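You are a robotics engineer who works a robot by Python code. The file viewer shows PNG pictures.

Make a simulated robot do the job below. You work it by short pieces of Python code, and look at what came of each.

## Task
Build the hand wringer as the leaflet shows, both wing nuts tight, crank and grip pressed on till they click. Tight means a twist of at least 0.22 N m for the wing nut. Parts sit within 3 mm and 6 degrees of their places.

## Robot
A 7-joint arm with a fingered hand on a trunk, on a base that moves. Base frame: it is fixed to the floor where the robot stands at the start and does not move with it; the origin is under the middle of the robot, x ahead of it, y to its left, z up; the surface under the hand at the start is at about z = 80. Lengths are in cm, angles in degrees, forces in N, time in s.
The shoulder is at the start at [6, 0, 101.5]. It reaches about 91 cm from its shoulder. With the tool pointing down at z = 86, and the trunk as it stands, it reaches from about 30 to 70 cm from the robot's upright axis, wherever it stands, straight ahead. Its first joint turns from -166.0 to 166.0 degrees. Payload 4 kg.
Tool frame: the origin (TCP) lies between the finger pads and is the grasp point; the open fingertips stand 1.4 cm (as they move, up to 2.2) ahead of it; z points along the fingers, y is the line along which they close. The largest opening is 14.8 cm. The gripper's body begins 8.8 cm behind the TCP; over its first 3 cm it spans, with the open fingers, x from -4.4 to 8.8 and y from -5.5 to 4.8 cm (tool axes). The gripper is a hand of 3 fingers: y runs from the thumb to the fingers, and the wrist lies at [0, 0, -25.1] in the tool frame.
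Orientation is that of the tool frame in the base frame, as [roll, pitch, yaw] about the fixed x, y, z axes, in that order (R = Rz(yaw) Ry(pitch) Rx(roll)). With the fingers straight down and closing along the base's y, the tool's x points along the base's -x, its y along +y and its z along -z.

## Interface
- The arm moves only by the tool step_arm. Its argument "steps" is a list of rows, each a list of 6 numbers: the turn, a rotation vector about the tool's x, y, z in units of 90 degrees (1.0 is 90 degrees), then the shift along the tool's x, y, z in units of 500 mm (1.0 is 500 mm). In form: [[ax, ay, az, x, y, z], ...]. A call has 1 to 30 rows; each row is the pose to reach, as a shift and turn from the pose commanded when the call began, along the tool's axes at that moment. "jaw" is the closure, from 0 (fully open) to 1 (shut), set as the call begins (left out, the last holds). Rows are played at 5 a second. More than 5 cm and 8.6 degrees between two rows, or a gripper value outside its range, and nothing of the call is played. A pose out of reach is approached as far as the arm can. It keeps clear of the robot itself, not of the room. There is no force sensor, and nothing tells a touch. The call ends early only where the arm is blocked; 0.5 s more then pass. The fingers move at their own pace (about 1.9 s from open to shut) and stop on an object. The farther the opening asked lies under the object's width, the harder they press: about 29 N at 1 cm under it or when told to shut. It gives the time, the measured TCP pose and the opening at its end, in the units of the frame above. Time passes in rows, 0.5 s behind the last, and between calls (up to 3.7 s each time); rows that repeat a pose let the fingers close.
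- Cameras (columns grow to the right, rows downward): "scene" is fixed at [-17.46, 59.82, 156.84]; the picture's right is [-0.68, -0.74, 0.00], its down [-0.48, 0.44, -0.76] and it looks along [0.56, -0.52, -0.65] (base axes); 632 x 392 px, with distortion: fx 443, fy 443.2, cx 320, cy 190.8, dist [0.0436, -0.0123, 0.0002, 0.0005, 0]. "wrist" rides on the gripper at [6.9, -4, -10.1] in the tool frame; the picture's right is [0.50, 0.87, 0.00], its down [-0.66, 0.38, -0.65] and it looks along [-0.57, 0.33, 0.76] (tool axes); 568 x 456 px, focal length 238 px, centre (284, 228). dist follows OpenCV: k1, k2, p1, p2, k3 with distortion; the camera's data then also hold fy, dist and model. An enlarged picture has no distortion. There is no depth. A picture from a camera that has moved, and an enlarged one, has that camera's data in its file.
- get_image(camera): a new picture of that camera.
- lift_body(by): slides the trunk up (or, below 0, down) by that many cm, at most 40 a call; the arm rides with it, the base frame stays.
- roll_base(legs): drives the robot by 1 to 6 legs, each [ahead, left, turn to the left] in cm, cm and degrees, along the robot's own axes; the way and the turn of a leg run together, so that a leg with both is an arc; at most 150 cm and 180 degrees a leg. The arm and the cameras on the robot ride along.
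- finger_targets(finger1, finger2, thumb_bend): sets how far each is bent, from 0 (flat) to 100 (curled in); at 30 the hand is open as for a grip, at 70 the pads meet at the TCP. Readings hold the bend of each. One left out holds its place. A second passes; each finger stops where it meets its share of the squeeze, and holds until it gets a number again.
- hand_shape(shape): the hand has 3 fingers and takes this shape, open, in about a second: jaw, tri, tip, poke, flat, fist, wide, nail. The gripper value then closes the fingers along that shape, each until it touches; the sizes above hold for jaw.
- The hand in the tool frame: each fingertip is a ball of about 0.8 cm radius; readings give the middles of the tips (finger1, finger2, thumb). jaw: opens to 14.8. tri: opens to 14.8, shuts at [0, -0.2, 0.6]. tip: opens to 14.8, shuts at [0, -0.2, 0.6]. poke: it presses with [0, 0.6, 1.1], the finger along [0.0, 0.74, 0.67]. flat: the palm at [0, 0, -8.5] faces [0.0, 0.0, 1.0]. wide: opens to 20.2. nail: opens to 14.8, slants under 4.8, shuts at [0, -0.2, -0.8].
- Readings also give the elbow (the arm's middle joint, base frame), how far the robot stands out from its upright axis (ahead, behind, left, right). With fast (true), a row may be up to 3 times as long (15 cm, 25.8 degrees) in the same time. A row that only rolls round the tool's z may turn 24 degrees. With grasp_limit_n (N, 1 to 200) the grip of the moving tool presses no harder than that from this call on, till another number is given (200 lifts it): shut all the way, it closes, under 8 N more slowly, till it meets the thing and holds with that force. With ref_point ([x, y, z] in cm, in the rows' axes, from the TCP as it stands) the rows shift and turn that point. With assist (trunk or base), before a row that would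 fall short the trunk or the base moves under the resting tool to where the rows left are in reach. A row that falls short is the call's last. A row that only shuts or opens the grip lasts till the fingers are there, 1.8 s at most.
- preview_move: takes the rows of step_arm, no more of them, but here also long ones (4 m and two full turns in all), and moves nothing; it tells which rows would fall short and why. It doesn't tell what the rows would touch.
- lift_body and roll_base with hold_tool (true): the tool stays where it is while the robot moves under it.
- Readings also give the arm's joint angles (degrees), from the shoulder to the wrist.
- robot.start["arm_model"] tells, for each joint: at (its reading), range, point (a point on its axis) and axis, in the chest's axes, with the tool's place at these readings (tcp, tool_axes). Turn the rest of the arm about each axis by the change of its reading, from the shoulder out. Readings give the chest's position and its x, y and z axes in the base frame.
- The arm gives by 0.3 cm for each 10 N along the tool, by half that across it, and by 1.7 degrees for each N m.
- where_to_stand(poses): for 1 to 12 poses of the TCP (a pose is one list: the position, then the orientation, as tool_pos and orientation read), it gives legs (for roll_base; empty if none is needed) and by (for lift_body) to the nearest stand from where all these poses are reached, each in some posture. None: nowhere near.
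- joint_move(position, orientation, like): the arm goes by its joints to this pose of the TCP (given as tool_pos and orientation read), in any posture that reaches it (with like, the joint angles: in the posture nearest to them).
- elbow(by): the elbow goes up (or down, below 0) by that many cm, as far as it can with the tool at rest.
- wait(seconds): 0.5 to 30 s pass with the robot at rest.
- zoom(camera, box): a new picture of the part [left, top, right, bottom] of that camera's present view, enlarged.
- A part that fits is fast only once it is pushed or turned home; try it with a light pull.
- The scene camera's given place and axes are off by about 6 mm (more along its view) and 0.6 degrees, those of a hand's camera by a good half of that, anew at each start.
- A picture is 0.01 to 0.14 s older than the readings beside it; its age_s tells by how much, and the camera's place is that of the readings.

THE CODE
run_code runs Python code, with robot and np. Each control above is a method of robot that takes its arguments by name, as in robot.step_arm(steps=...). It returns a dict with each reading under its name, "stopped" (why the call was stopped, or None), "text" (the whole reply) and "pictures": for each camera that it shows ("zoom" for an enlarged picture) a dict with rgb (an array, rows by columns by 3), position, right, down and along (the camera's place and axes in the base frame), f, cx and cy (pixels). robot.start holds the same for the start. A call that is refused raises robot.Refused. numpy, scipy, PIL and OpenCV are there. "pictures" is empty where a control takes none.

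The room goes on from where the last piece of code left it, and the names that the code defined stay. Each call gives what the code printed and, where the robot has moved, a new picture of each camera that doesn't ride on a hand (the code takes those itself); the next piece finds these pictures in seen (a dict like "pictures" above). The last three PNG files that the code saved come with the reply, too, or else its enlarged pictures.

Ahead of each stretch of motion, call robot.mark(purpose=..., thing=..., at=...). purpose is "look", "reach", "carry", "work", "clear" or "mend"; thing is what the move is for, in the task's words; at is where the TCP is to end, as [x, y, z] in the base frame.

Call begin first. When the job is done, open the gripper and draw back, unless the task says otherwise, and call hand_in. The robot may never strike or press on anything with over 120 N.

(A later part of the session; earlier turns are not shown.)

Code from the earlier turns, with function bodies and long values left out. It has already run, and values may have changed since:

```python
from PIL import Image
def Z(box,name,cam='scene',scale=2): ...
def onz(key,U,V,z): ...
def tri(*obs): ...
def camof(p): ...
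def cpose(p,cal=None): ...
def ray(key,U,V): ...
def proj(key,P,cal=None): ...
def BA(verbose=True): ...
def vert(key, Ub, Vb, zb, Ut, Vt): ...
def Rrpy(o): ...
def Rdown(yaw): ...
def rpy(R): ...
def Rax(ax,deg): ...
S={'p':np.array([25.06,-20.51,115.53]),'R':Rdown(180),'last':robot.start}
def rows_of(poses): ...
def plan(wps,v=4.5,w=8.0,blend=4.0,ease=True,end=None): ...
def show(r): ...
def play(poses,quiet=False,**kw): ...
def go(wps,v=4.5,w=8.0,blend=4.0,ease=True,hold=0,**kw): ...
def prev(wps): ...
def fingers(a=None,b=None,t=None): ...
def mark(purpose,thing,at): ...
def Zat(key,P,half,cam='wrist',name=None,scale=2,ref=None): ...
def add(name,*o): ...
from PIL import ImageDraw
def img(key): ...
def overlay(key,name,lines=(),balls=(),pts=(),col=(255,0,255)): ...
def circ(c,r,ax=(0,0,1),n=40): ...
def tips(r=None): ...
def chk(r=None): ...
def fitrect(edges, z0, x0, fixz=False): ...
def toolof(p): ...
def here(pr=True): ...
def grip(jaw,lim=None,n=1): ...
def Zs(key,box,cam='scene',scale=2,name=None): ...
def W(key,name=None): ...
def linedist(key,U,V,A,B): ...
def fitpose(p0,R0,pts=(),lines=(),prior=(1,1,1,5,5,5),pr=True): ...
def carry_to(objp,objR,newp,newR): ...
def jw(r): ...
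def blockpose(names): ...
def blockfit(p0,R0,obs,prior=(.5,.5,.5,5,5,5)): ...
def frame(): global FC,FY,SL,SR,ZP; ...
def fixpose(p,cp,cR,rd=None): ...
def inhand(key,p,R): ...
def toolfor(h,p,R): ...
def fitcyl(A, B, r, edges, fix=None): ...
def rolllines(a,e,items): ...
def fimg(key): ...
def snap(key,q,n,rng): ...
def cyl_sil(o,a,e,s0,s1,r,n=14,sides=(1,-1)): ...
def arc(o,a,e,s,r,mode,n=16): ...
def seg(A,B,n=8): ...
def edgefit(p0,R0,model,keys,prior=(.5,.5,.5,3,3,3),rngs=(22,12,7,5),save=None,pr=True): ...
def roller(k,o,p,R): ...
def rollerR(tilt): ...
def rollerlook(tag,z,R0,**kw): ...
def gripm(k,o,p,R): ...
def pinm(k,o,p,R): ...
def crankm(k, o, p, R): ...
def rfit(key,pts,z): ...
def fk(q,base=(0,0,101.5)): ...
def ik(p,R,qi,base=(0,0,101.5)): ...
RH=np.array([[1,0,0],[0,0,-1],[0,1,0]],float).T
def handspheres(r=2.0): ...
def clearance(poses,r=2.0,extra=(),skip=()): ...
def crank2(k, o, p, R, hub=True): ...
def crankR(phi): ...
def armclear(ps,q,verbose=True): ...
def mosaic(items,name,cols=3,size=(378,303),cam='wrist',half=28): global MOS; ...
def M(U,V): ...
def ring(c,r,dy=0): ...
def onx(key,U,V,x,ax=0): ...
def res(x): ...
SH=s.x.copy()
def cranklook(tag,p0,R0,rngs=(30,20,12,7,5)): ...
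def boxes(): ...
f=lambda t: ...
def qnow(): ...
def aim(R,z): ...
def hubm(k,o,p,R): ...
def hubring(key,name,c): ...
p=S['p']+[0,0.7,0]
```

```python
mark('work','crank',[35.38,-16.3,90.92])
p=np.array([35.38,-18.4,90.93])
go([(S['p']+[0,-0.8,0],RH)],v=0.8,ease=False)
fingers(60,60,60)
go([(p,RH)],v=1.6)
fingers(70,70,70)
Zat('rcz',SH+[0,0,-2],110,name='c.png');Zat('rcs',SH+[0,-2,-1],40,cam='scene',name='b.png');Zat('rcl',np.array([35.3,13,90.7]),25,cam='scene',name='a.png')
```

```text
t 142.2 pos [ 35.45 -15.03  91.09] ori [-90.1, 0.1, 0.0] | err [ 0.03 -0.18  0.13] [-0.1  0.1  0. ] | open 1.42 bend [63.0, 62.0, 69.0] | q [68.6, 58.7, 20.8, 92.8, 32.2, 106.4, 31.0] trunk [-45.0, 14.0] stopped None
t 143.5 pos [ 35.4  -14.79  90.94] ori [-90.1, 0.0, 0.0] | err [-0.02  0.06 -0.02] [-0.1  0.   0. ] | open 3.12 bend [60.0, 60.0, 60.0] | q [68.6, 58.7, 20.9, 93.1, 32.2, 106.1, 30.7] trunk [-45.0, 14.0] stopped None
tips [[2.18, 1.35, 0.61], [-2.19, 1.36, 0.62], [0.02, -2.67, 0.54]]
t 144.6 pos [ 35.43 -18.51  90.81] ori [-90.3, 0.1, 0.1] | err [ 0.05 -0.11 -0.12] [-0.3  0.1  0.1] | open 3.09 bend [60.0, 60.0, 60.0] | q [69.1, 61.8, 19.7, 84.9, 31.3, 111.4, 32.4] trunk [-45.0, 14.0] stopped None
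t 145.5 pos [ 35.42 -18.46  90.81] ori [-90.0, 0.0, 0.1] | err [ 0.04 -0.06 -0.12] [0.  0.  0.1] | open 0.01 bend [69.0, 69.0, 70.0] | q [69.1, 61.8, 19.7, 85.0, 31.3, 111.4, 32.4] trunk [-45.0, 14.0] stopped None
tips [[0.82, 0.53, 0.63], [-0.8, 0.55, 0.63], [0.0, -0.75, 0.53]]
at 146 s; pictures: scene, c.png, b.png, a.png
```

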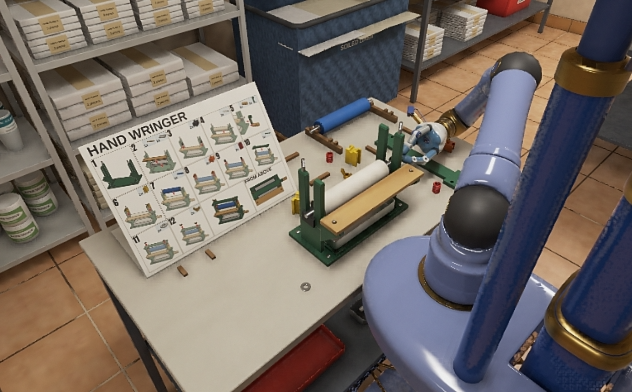

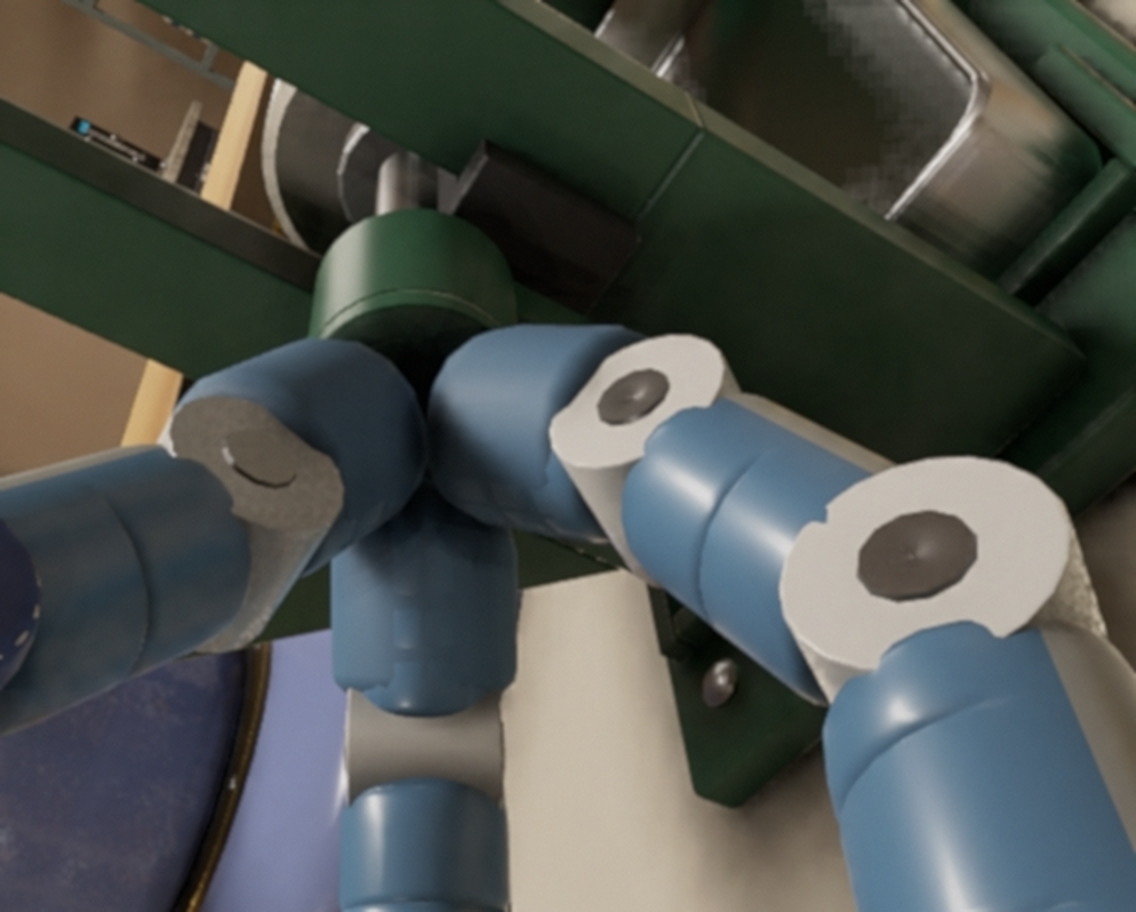

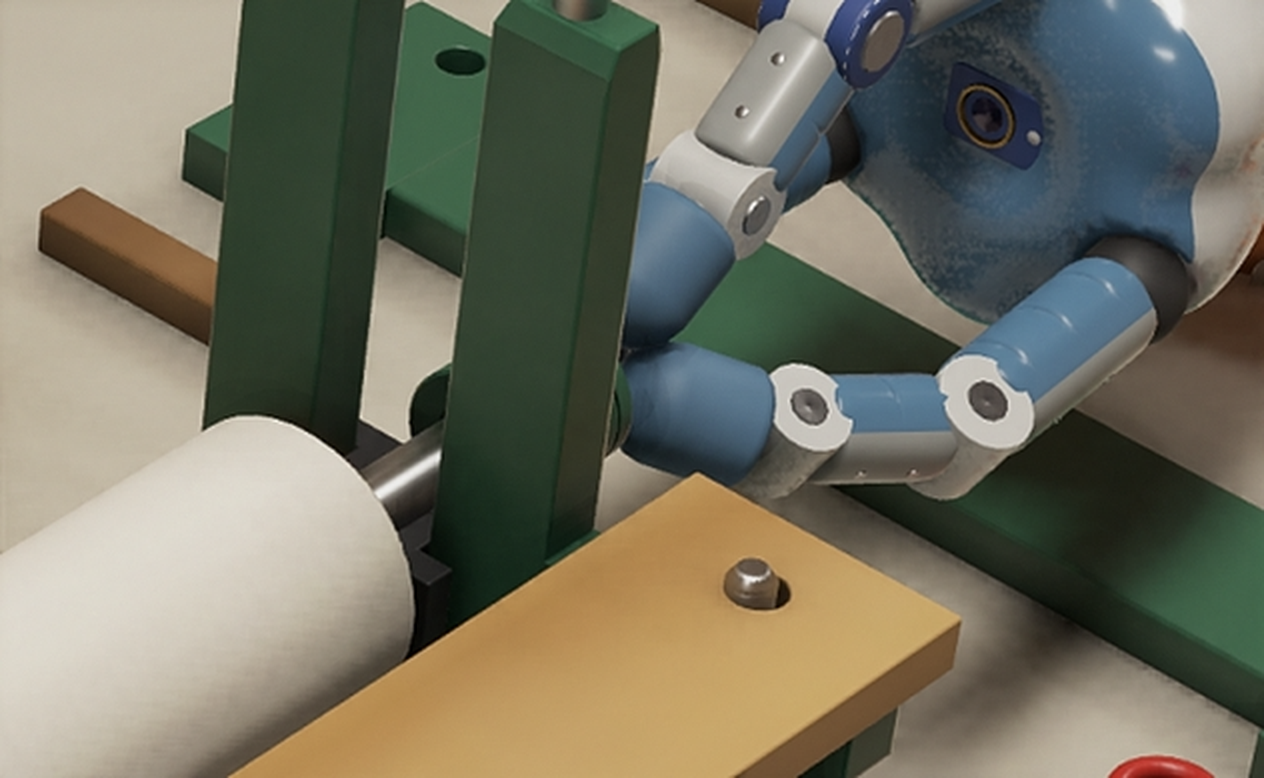

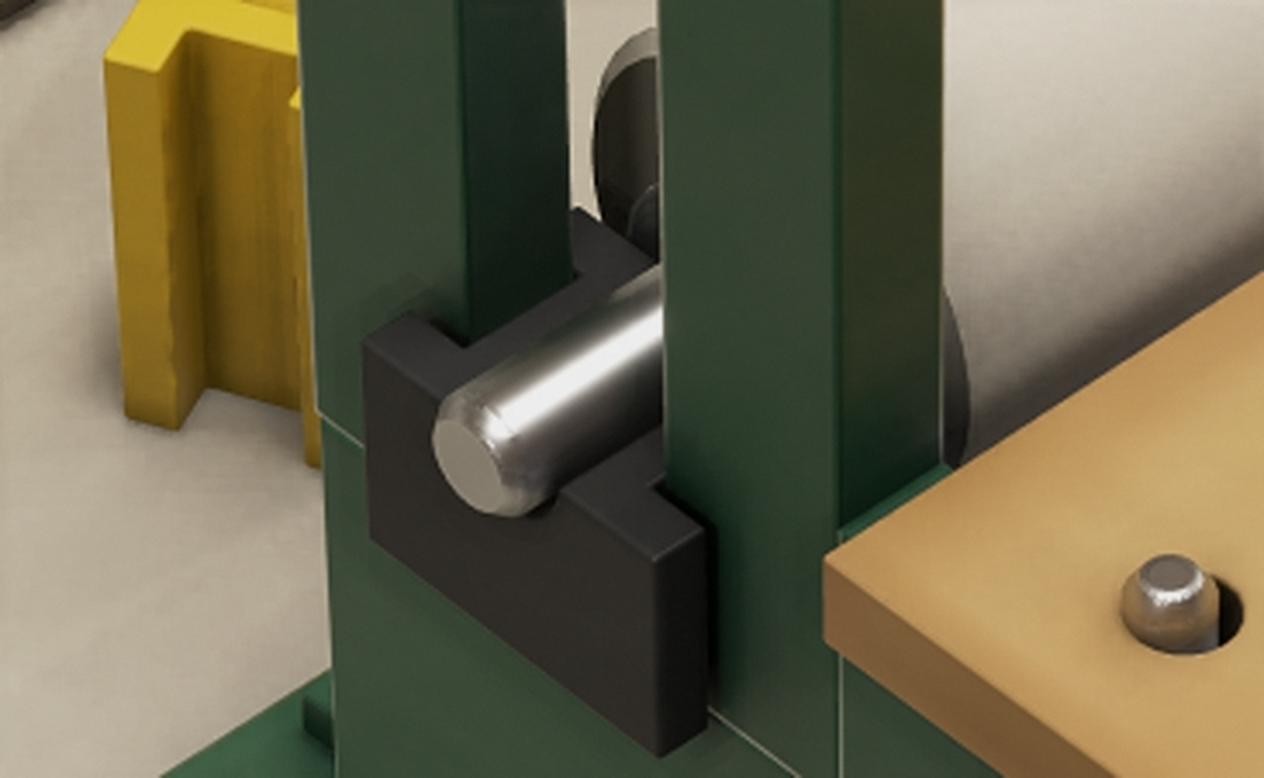

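```python
p=np.array([35.36,-16.4,90.95])
go([(p,RH)],v=0.45)
Zat('rdz',SH+[0,0,-2],110,name='c.png');Zat('rds',SH+[0,-2,-1],40,cam='scene',name='b.png');Zat('rdl',np.array([35.3,13,90.7]),25,cam='scene',name='a.png')
print(S['last']['fingertips'])
```

```text
t 147.2 pos [ 35.32 -17.93  90.72] ori [-90.2, 0.0, -0.2] | err [-0.04 -1.53 -0.23] [-0.2  0.  -0.2] | open 0.02 bend [70.0, 70.0, 70.0] | q [69.0, 60.7, 19.7, 87.4, 31.5, 109.9, 31.7] trunk [-45.0, 14.0] stopped None
clock: 147.2
tool_pos: [35.32, -17.93, 90.72]
orientation: [-90.2, 0.0, -0.2]
opening: 0.02
shape: fingers
bend: [70.0, 70.0, 70.0]
fingertips: [[0.8, 0.35, 0.62], [-0.73, 0.39, 0.49], [-0.02, -0.84, 0.54]]
joint angles: [69.0, 60.7, 19.7, 87.4, 31.5, 109.9, 31.7]
elbow: [18.45, -28.75, 114.82]
joints allow a turn about the tool's z of: [150.0, -270.0]
trunk travel left (down, up): [-45.0, 14.0]
robot x, y, heading: [0.01, -0.09, -0.1]
stands out: [44.8, 28.5, 31.8, 47.2]
chest position: [-0.04, -0.34, 101.49]
chest axes: [[1.0, -0.0007, -0.0001], [0.0007, 1.0, 0.003], [0.0001, -0.003, 1.0]]
Traceback (most recent call last):
  File "code104", line 2, in <module>
    go([(p,RH)],v=0.45)
    ~~^^^^^^^^^^^^^^^^^
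  File "code15", line 54, in go
    return play(ps,**kw)
  File "code15", line 49, in play
    show(r);print(r['text']);raise RuntimeError('move stopped')
                             ^^^^^^^^^^^^^^^^^^^^^^^^^^^^^^^^^^
RuntimeError: move stopped
at 147 s; pictures: scene
```

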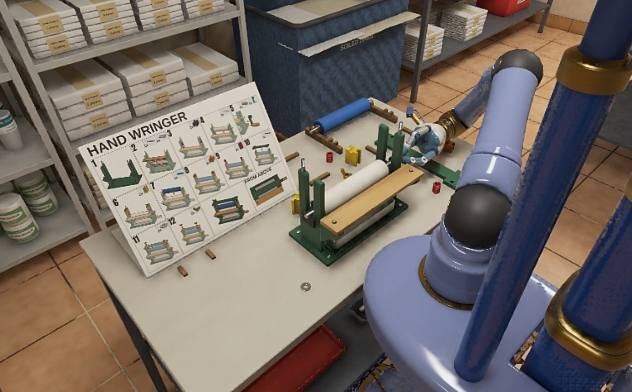

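```python
Zat('rdz',SH+[0,0,-2],110,name='c.png');Zat('rds',SH+[0,-2,-1],40,cam='scene');Zat('rdl',np.array([35.3,13,90.7]),25,cam='scene')
def strip(keys,box,name,k=3):
    ims=[img(x).crop(box).resize(((box[2]-box[0])*k,(box[3]-box[1])*k),Image.LANCZOS) for x in keys]
    w,h=ims[0].size;cols=2;rows=(len(ims)+1)//2;o=Image.new('RGB',(w*cols,h*rows))
    for i,a in enumerate(ims):
        d=ImageDraw.Draw(a);d.text((3,3),keys[i],fill=(255,255,0));o.paste(a,(i%cols*w,i//cols*h))
    o.save(name)
strip(['r8s','ras','rcs','rds'],(350,330,670,560),'a.png',2)
```

```text
at 147 s; pictures: c.png, a.png
```

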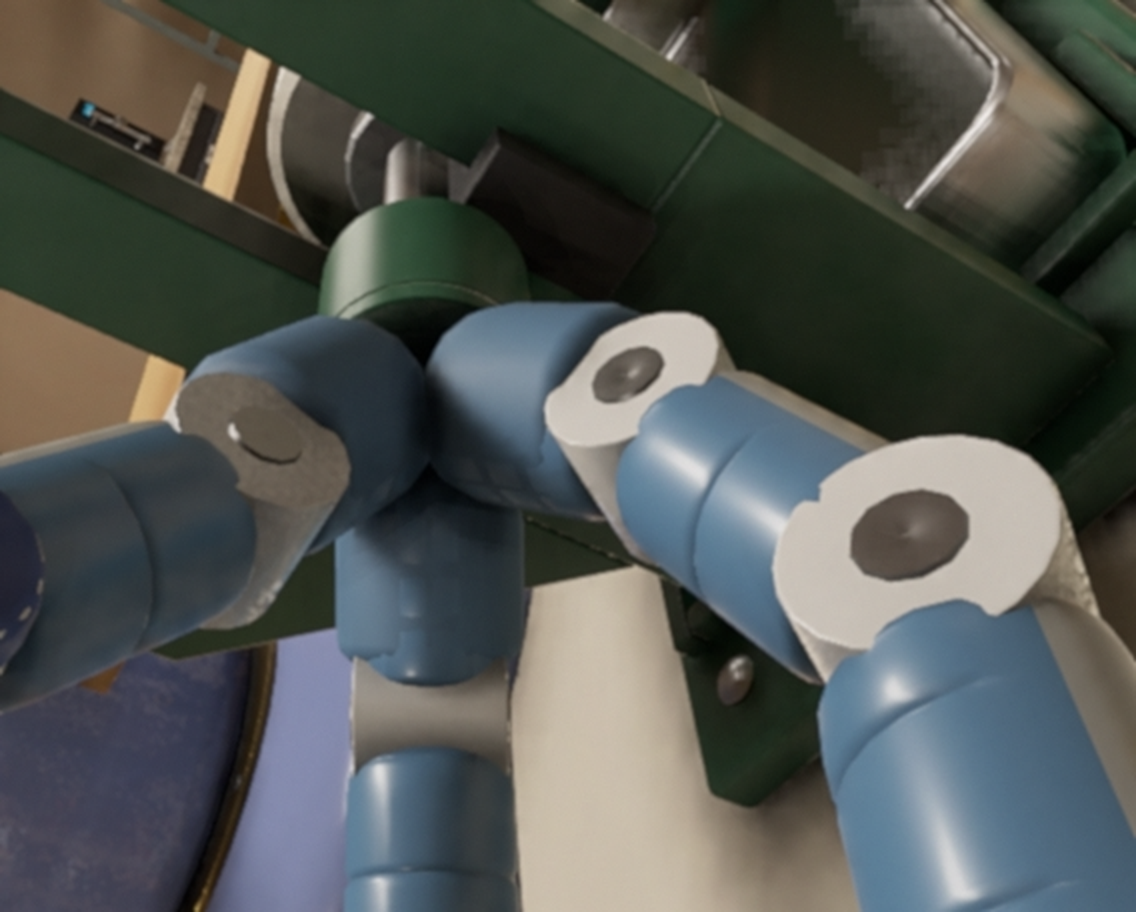

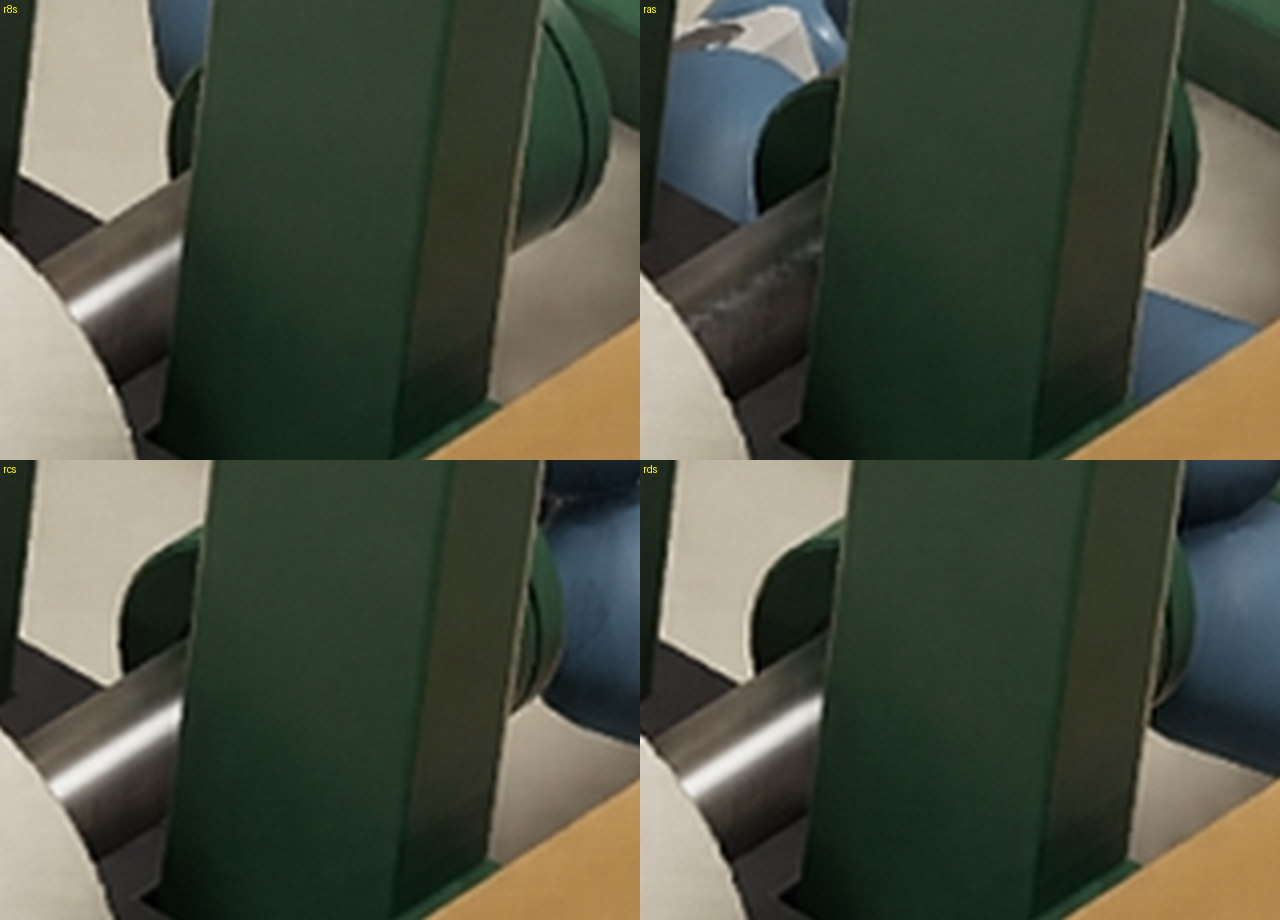

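```python
mark('work','crank',[35.4,-16.4,90.93])
go([(np.array([35.38,-18.1,90.93]),RH)],v=1.0)
fingers(60,60,60)
go([(np.array([35.42,-15.9,90.95]),RH)],v=1.4)
Zat('rez',SH+[0,0,-2],110,name='c.png');Zat('res',SH+[0,-2,-1],40,cam='scene');Zat('rel',np.array([35.3,13,90.7]),25,cam='scene')
fingers(66,66,66)
go([(S['p']+[0,-1.2,0],RH)],v=0.4)
Zat('rfz',SH+[0,0,-2],110,name='c.png');Zat('rfs',SH+[0,-2,-1],40,cam='scene');Zat('rfl',np.array([35.3,13,90.7]),25,cam='scene')
strip(['r8s','rcs','res','rfs'],(350,330,670,560),'a.png',2);strip(['r8l','rcl','rel','rfl'],(350,180,1000,600),'b.png',1)
```

```text
t 148.4 pos [ 35.52 -18.09  90.89] ori [-90.0, 0.1, 0.1] | err [ 0.14  0.01 -0.04] [-0.   0.1  0.1] | open 0.0 bend [69.0, 70.0, 70.0] | q [68.9, 61.4, 19.5, 85.9, 31.5, 111.0, 32.1] trunk [-45.0, 14.0] stopped None
t 149.5 pos [ 35.39 -18.26  91.02] ori [-90.0, 0.1, 0.1] | err [ 0.01 -0.16  0.09] [-0.   0.1  0.1] | open 3.04 bend [60.0, 60.0, 60.0] | q [68.9, 61.4, 19.5, 85.9, 31.5, 111.0, 32.1] trunk [-45.0, 14.0] stopped None
tips [[2.26, 1.36, 0.61], [-2.32, 1.44, 0.63], [-0.01, -2.65, 0.61]]
t 150.5 pos [ 35.33 -15.91  90.85] ori [-90.0, 0.1, 0.1] | err [-0.09 -0.01 -0.1 ] [-0.   0.1  0.1] | open 3.04 bend [60.0, 60.0, 60.0] | q [68.3, 59.5, 19.9, 90.8, 32.1, 107.8, 30.8] trunk [-45.0, 14.0] stopped None
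t 151.8 pos [ 35.48 -15.95  90.98] ori [-90.0, 0.1, 0.1] | err [ 0.06 -0.05  0.03] [-0.   0.1  0.1] | open 1.51 bend [64.0, 64.0, 65.0] | q [68.4, 59.4, 19.9, 90.8, 32.1, 107.9, 30.8] trunk [-45.0, 14.0] stopped None
tips [[1.6, 0.88, 0.65], [-1.46, 0.94, 0.76], [0.0, -1.61, 0.63]]
t 153.1 pos [ 35.55 -16.93  90.94] ori [-90.0, 0.1, 0.0] | err [ 0.13  0.17 -0.01] [ 0.   0.1 -0. ] | open 1.51 bend [64.0, 64.0, 65.0] | q [68.5, 60.3, 19.5, 88.3, 31.9, 109.6, 31.4] trunk [-45.0, 14.0] stopped None
at 153 s; pictures: scene, c.png, a.png, b.png
```

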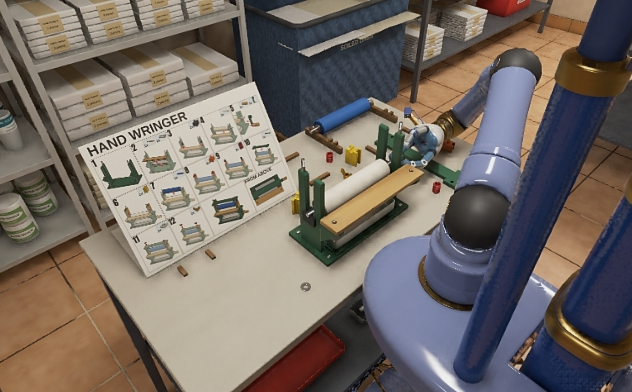

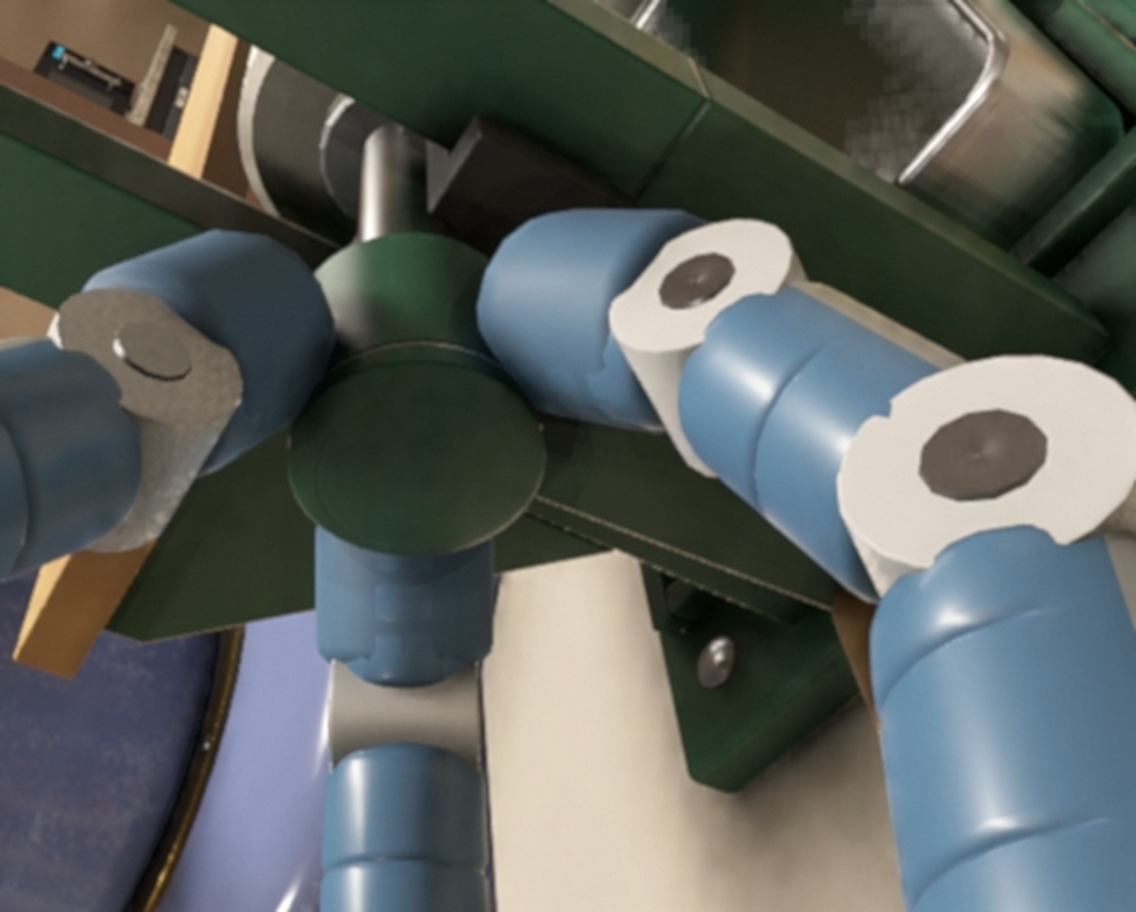

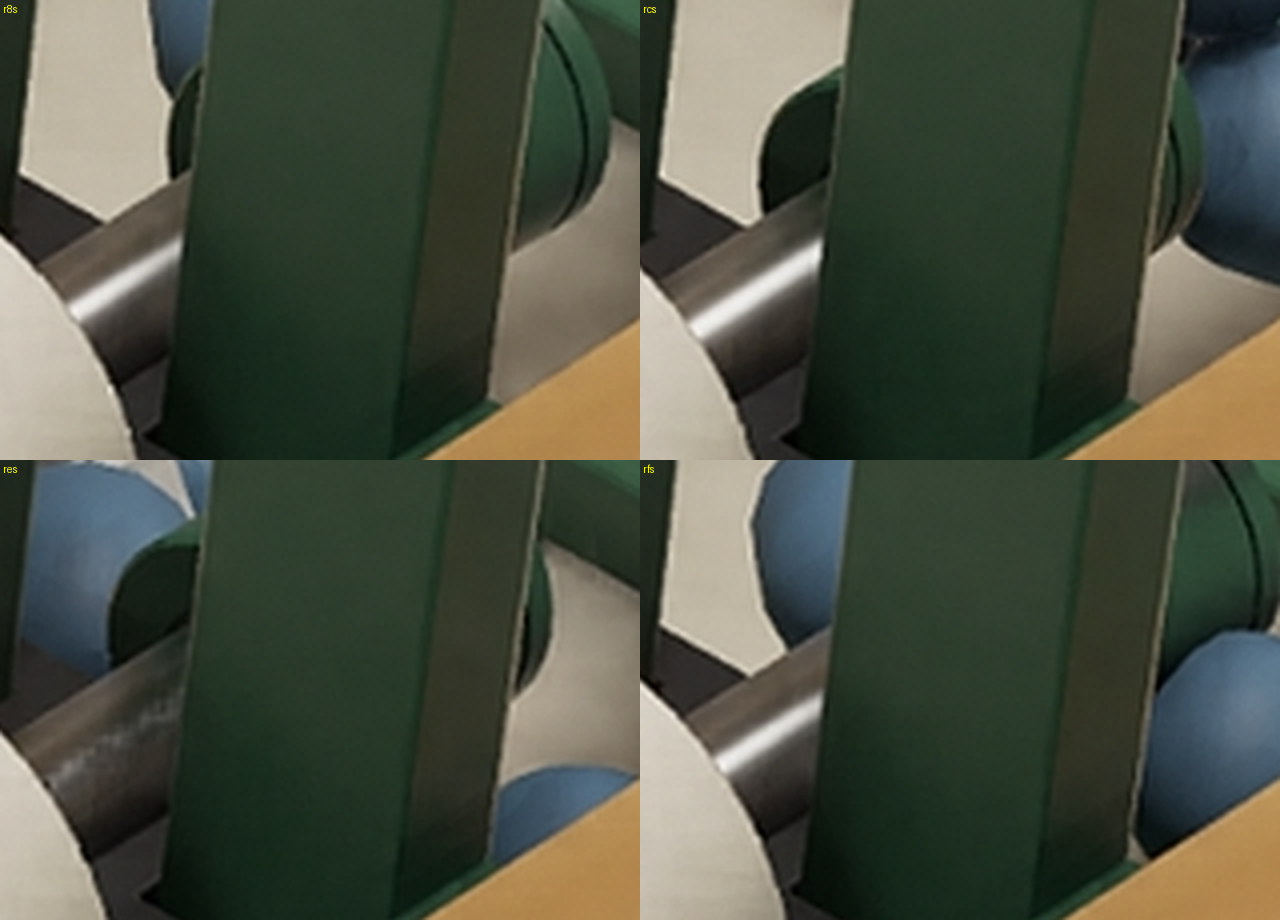

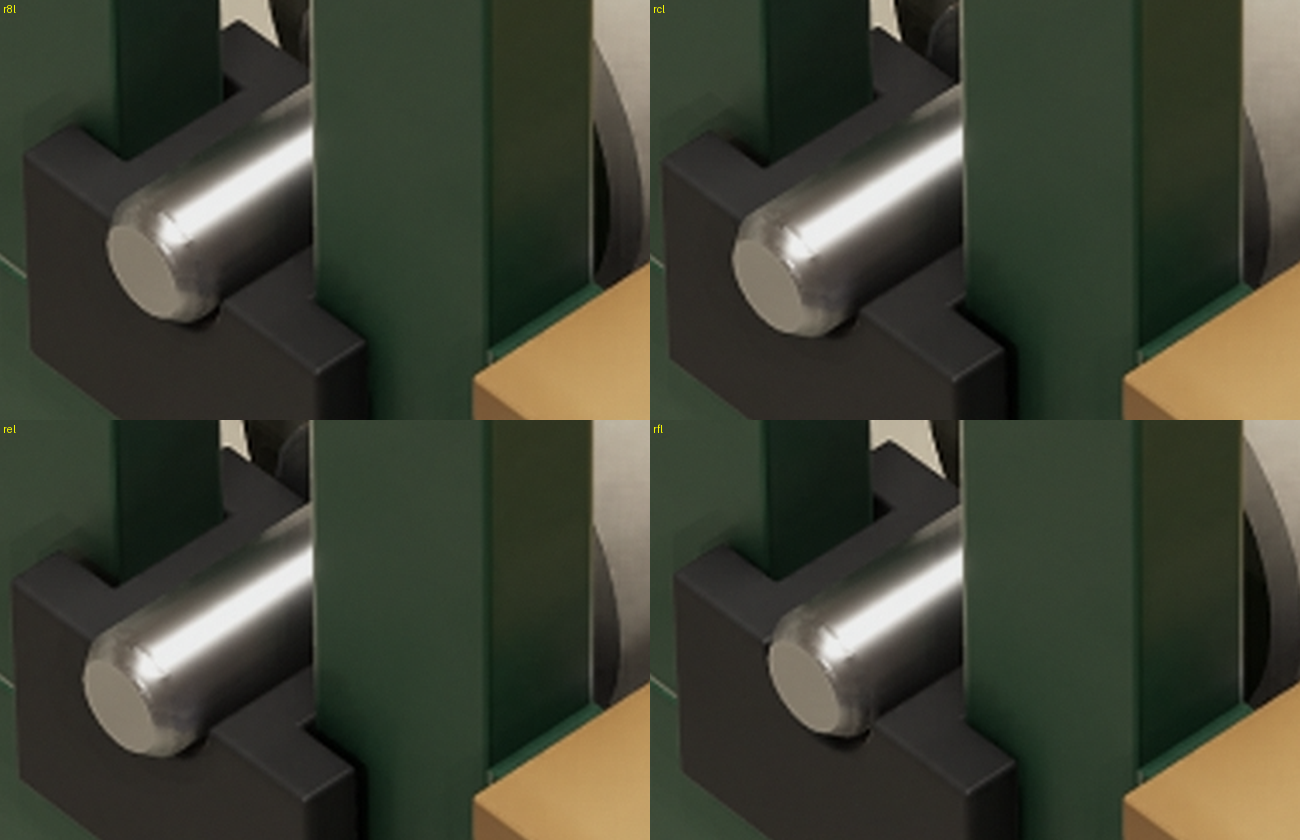

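```python
def armm(k,o,p,R):
    e=R[:,2];X=lambda *v:p+R@np.array(v,float)
    m=arc(o,p,e,2.1,1.3,'near',10)+arc(o,p,e,0.08,1.3,'near',12)+arc(o,p,e,2.3,1.28,'far',12)
    m+=seg(X(1.6,-0.88,0.87),X(6.0,-0.88,0.87),12)+seg(X(1.6,0.88,0.87),X(6.0,0.88,0.87),12)
    return m
print(crankR(90))
for k,y,nm in (('r8z',-14.7,'a.png'),('rez',-14.0,'b.png'),('rfz',-15.1,'c.png')):
    c,R=edgefit(np.array([35.45,y,90.95]),crankR(90),armm,[k],prior=(.1,.4,.1,2,5,2),rngs=(20,12,8,5),save=[nm]);print(R[:,0],R[:,2])
for k in ('r8s','r8l'): print(k,proj(k,SH+[0,1,0])-proj(k,SH),proj(k,np.array([35.3,15.5,90.9]))-proj(k,np.array([35.3,14.5,90.9])))
```

```text
[[ 0.  1.  0.]
 [ 0.  0. -1.]
 [-1.  0.  0.]]
pos [ 35.5 -14.9  91. ] rpy [164.09  88.14  74.48] delta [ 0.05 -0.2   0.05  1.79 -0.5   0.39] sd [0.02 0.04 0.02 0.69 0.43 0.44] n 56 inl 52
[ 0.01  0.03 -1.  ] [ 0.01 -1.   -0.03]
pos [ 35.5  -14.23  91.01] rpy [ 57.93  89.26 -30.78] delta [ 0.05 -0.23  0.06 -0.38 -0.63  1.29] sd [0.02 0.03 0.02 0.58 0.38 0.41] n 54 inl 53
[ 0.01 -0.01 -1.  ] [ 0.02 -1.    0.01]
pos [ 35.57 -15.26  90.93] rpy [-99.46  87.8  171.51] delta [ 0.12 -0.16 -0.02  0.34  2.17  0.97] sd [0.03 0.04 0.03 0.68 0.42 0.61] n 47 inl 44
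[-0.04  0.01 -1.  ] [ 0.02 -1.   -0.01]
r8s [-40.34  25.51] [-55.04  34.83]
r8l [-64.69  40.92] [-88.26  55.85]
at 153 s; pictures: a.png, b.png, c.png
```

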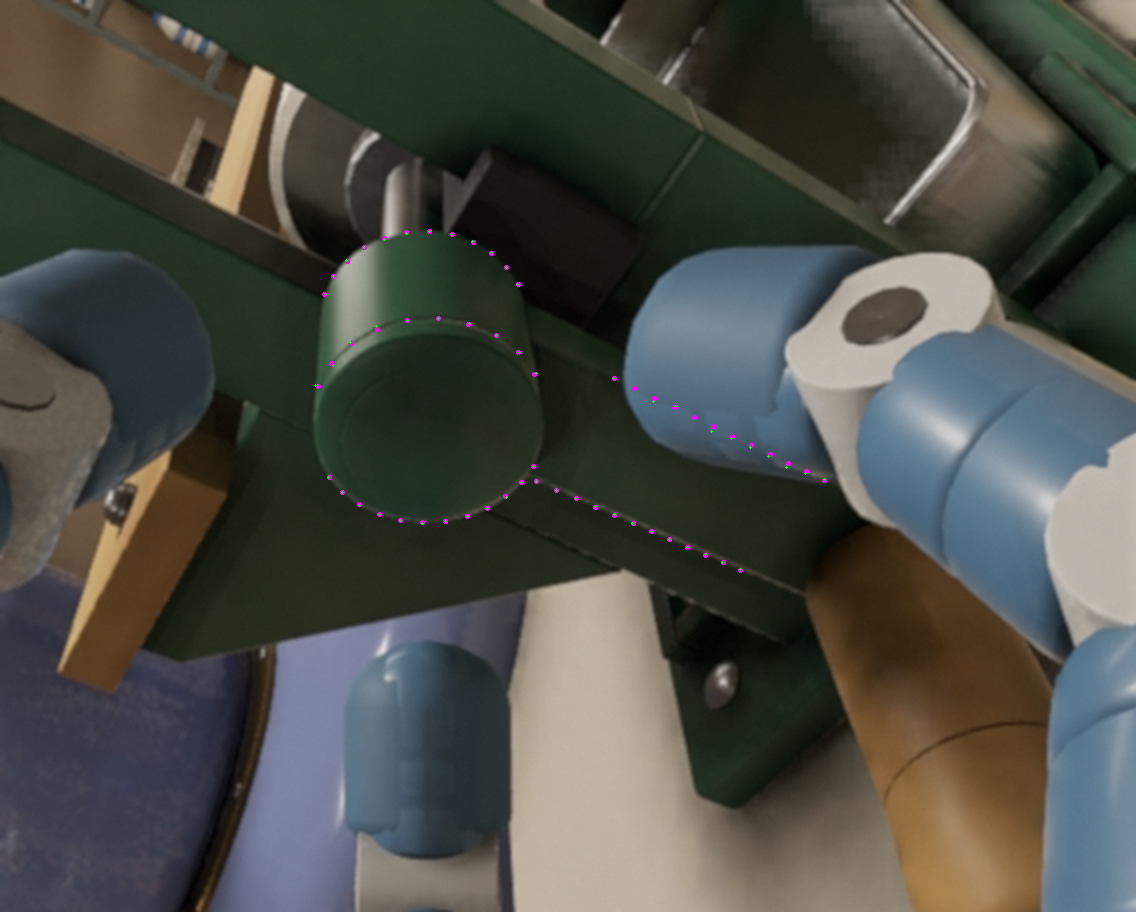

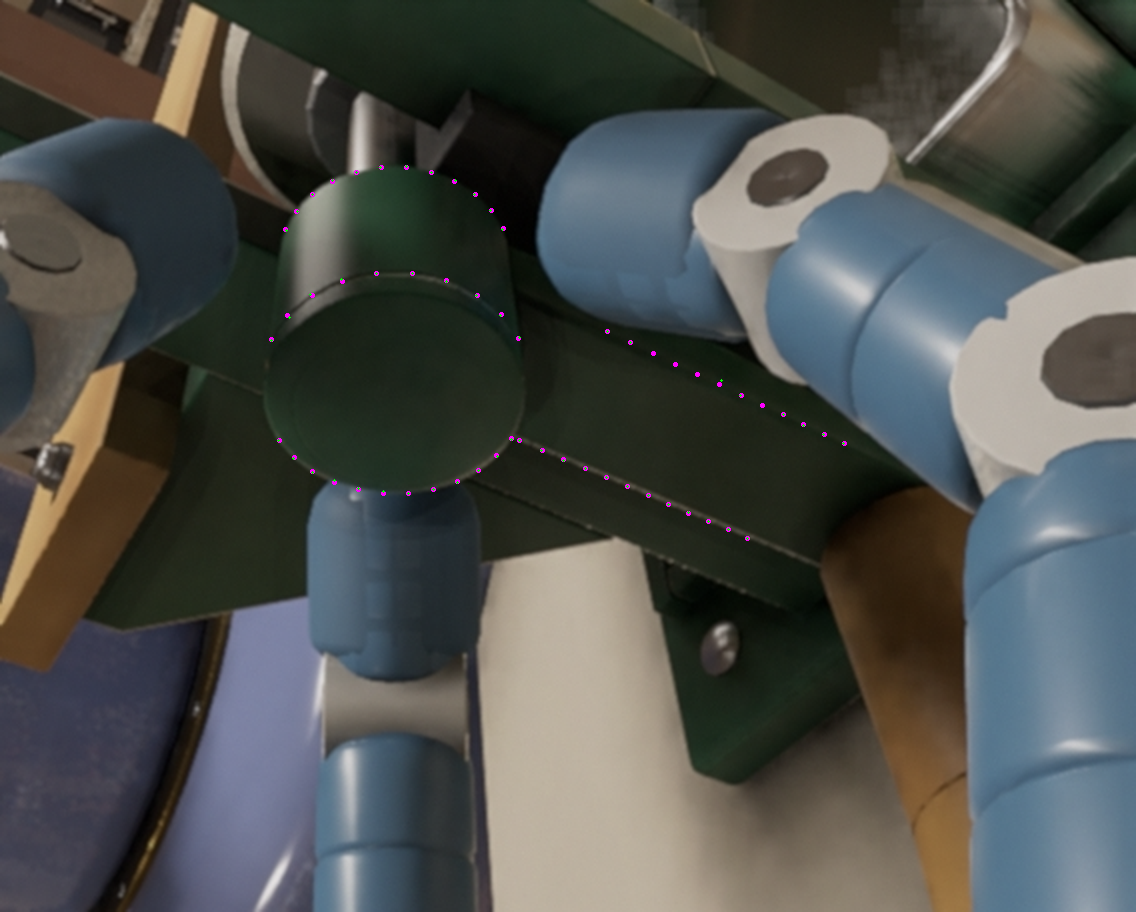

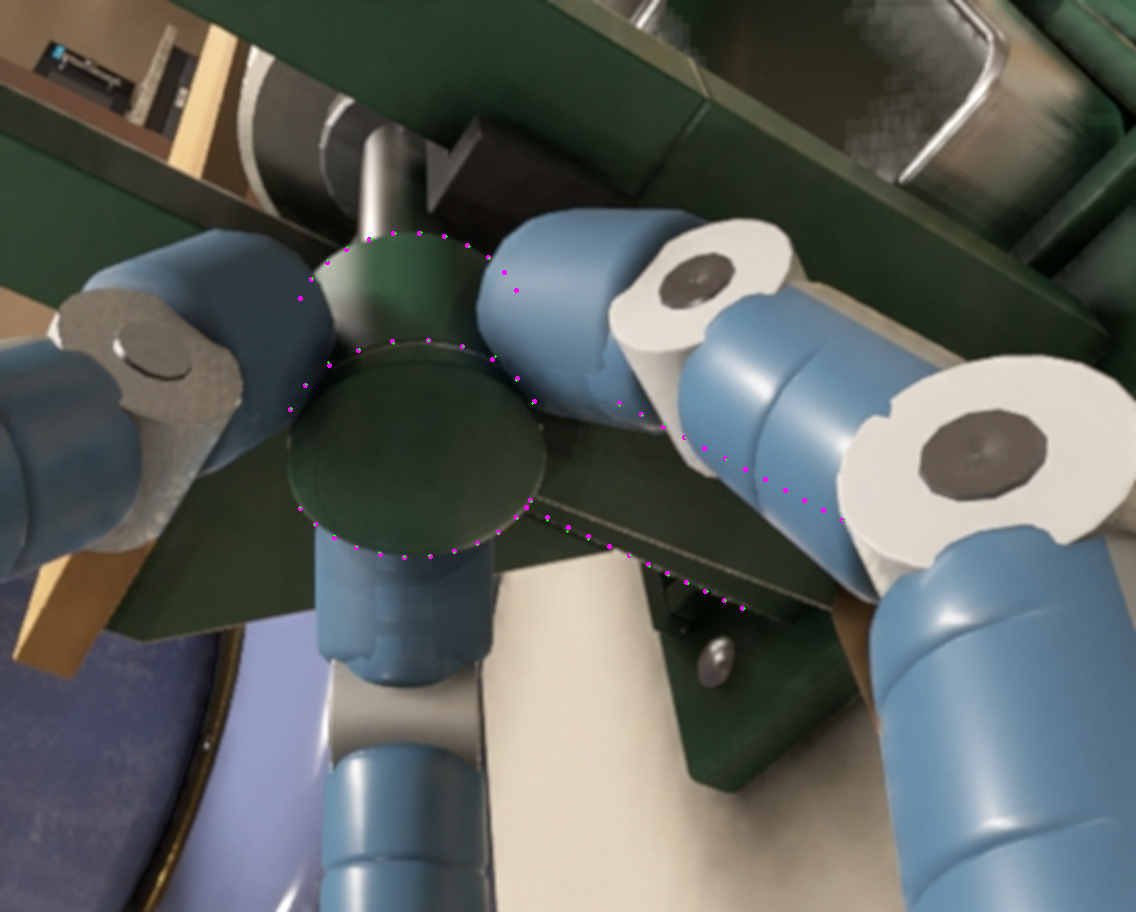

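```python
mark('mend','crank',[35.36,-16.3,90.95])
go([(np.array([35.38,-16.0,90.9]),RH)],v=0.5)
fingers(60,60,60)
go([(np.array([35.38,-18.4,90.95]),RH)],v=1.4)
fingers(70,70,70)
Zat('rgs',SH+[0,-2,-1],40,cam='scene');Zat('rgl',np.array([35.3,13,90.7]),25,cam='scene')
def push(p,R,v,**kw):
    ps=plan([(p,R)],v);r=robot.step_arm(steps=rows_of(ps),**kw);S['p'],S['R'],S['last']=np.array(p,float),R,r;show(r);return r
push(np.array([35.36,-16.25,91.0]),RH,0.45)
Zat('rhs',SH+[0,-2,-1],40,cam='scene');Zat('rhl',np.array([35.3,13,90.7]),25,cam='scene')
strip(['res','rds','rgs','rhs'],(350,330,670,560),'a.png',2);strip(['rel','rdl','rgl','rhl'],(350,180,1000,600),'b.png',1)
```

```text
t 154.4 pos [ 35.32 -16.14  90.84] ori [-89.9, 0.1, 0.1] | err [-0.06 -0.14 -0.06] [0.1 0.1 0.1] | open 1.6 bend [65.0, 65.0, 67.0] | q [68.3, 59.8, 19.7, 90.2, 32.1, 108.3, 30.8] trunk [-45.0, 14.0] stopped None
t 155.5 pos [ 35.38 -15.99  90.88] ori [-90.0, 0.1, 0.1] | err [ 0.    0.01 -0.02] [-0.   0.1  0.1] | open 3.22 bend [60.0, 60.0, 60.0] | q [68.3, 59.6, 19.7, 90.6, 32.1, 108.0, 30.7] trunk [-45.0, 14.0] stopped None
tips [[2.46, 1.41, 0.62], [-2.27, 1.33, 0.6], [-0.01, -2.69, 0.59]]
t 156.3 pos [ 35.5  -18.51  90.84] ori [-90.0, 0.1, 0.0] | err [ 0.12 -0.11 -0.11] [ 0.   0.1 -0. ] | open 3.2 bend [60.0, 60.0, 60.0] | q [68.6, 61.6, 19.0, 85.0, 31.7, 111.6, 32.0] trunk [-45.0, 14.0] stopped None
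t 157.2 pos [ 35.51 -18.45  90.88] ori [-90.0, 0.1, 0.1] | err [ 0.13 -0.05 -0.07] [-0.   0.1  0.1] | open 0.02 bend [69.0, 69.0, 69.0] | q [68.6, 61.6, 19.0, 85.1, 31.7, 111.6, 32.0] trunk [-45.0, 14.0] stopped None
tips [[0.76, 0.54, 0.63], [-0.78, 0.48, 0.56], [0.02, -0.92, 0.5]]
t 158.9 pos [ 35.27 -17.82  90.97] ori [-90.0, 0.0, -0.4] | err [-0.09 -1.57 -0.03] [ 0.  -0.  -0.4] | open 0.02 bend [70.0, 70.0, 70.0] | q [69.6, 60.8, 20.4, 87.7, 31.3, 109.5, 32.0] trunk [-45.0, 14.0] stopped None
at 159 s; pictures: scene, a.png, b.png
```

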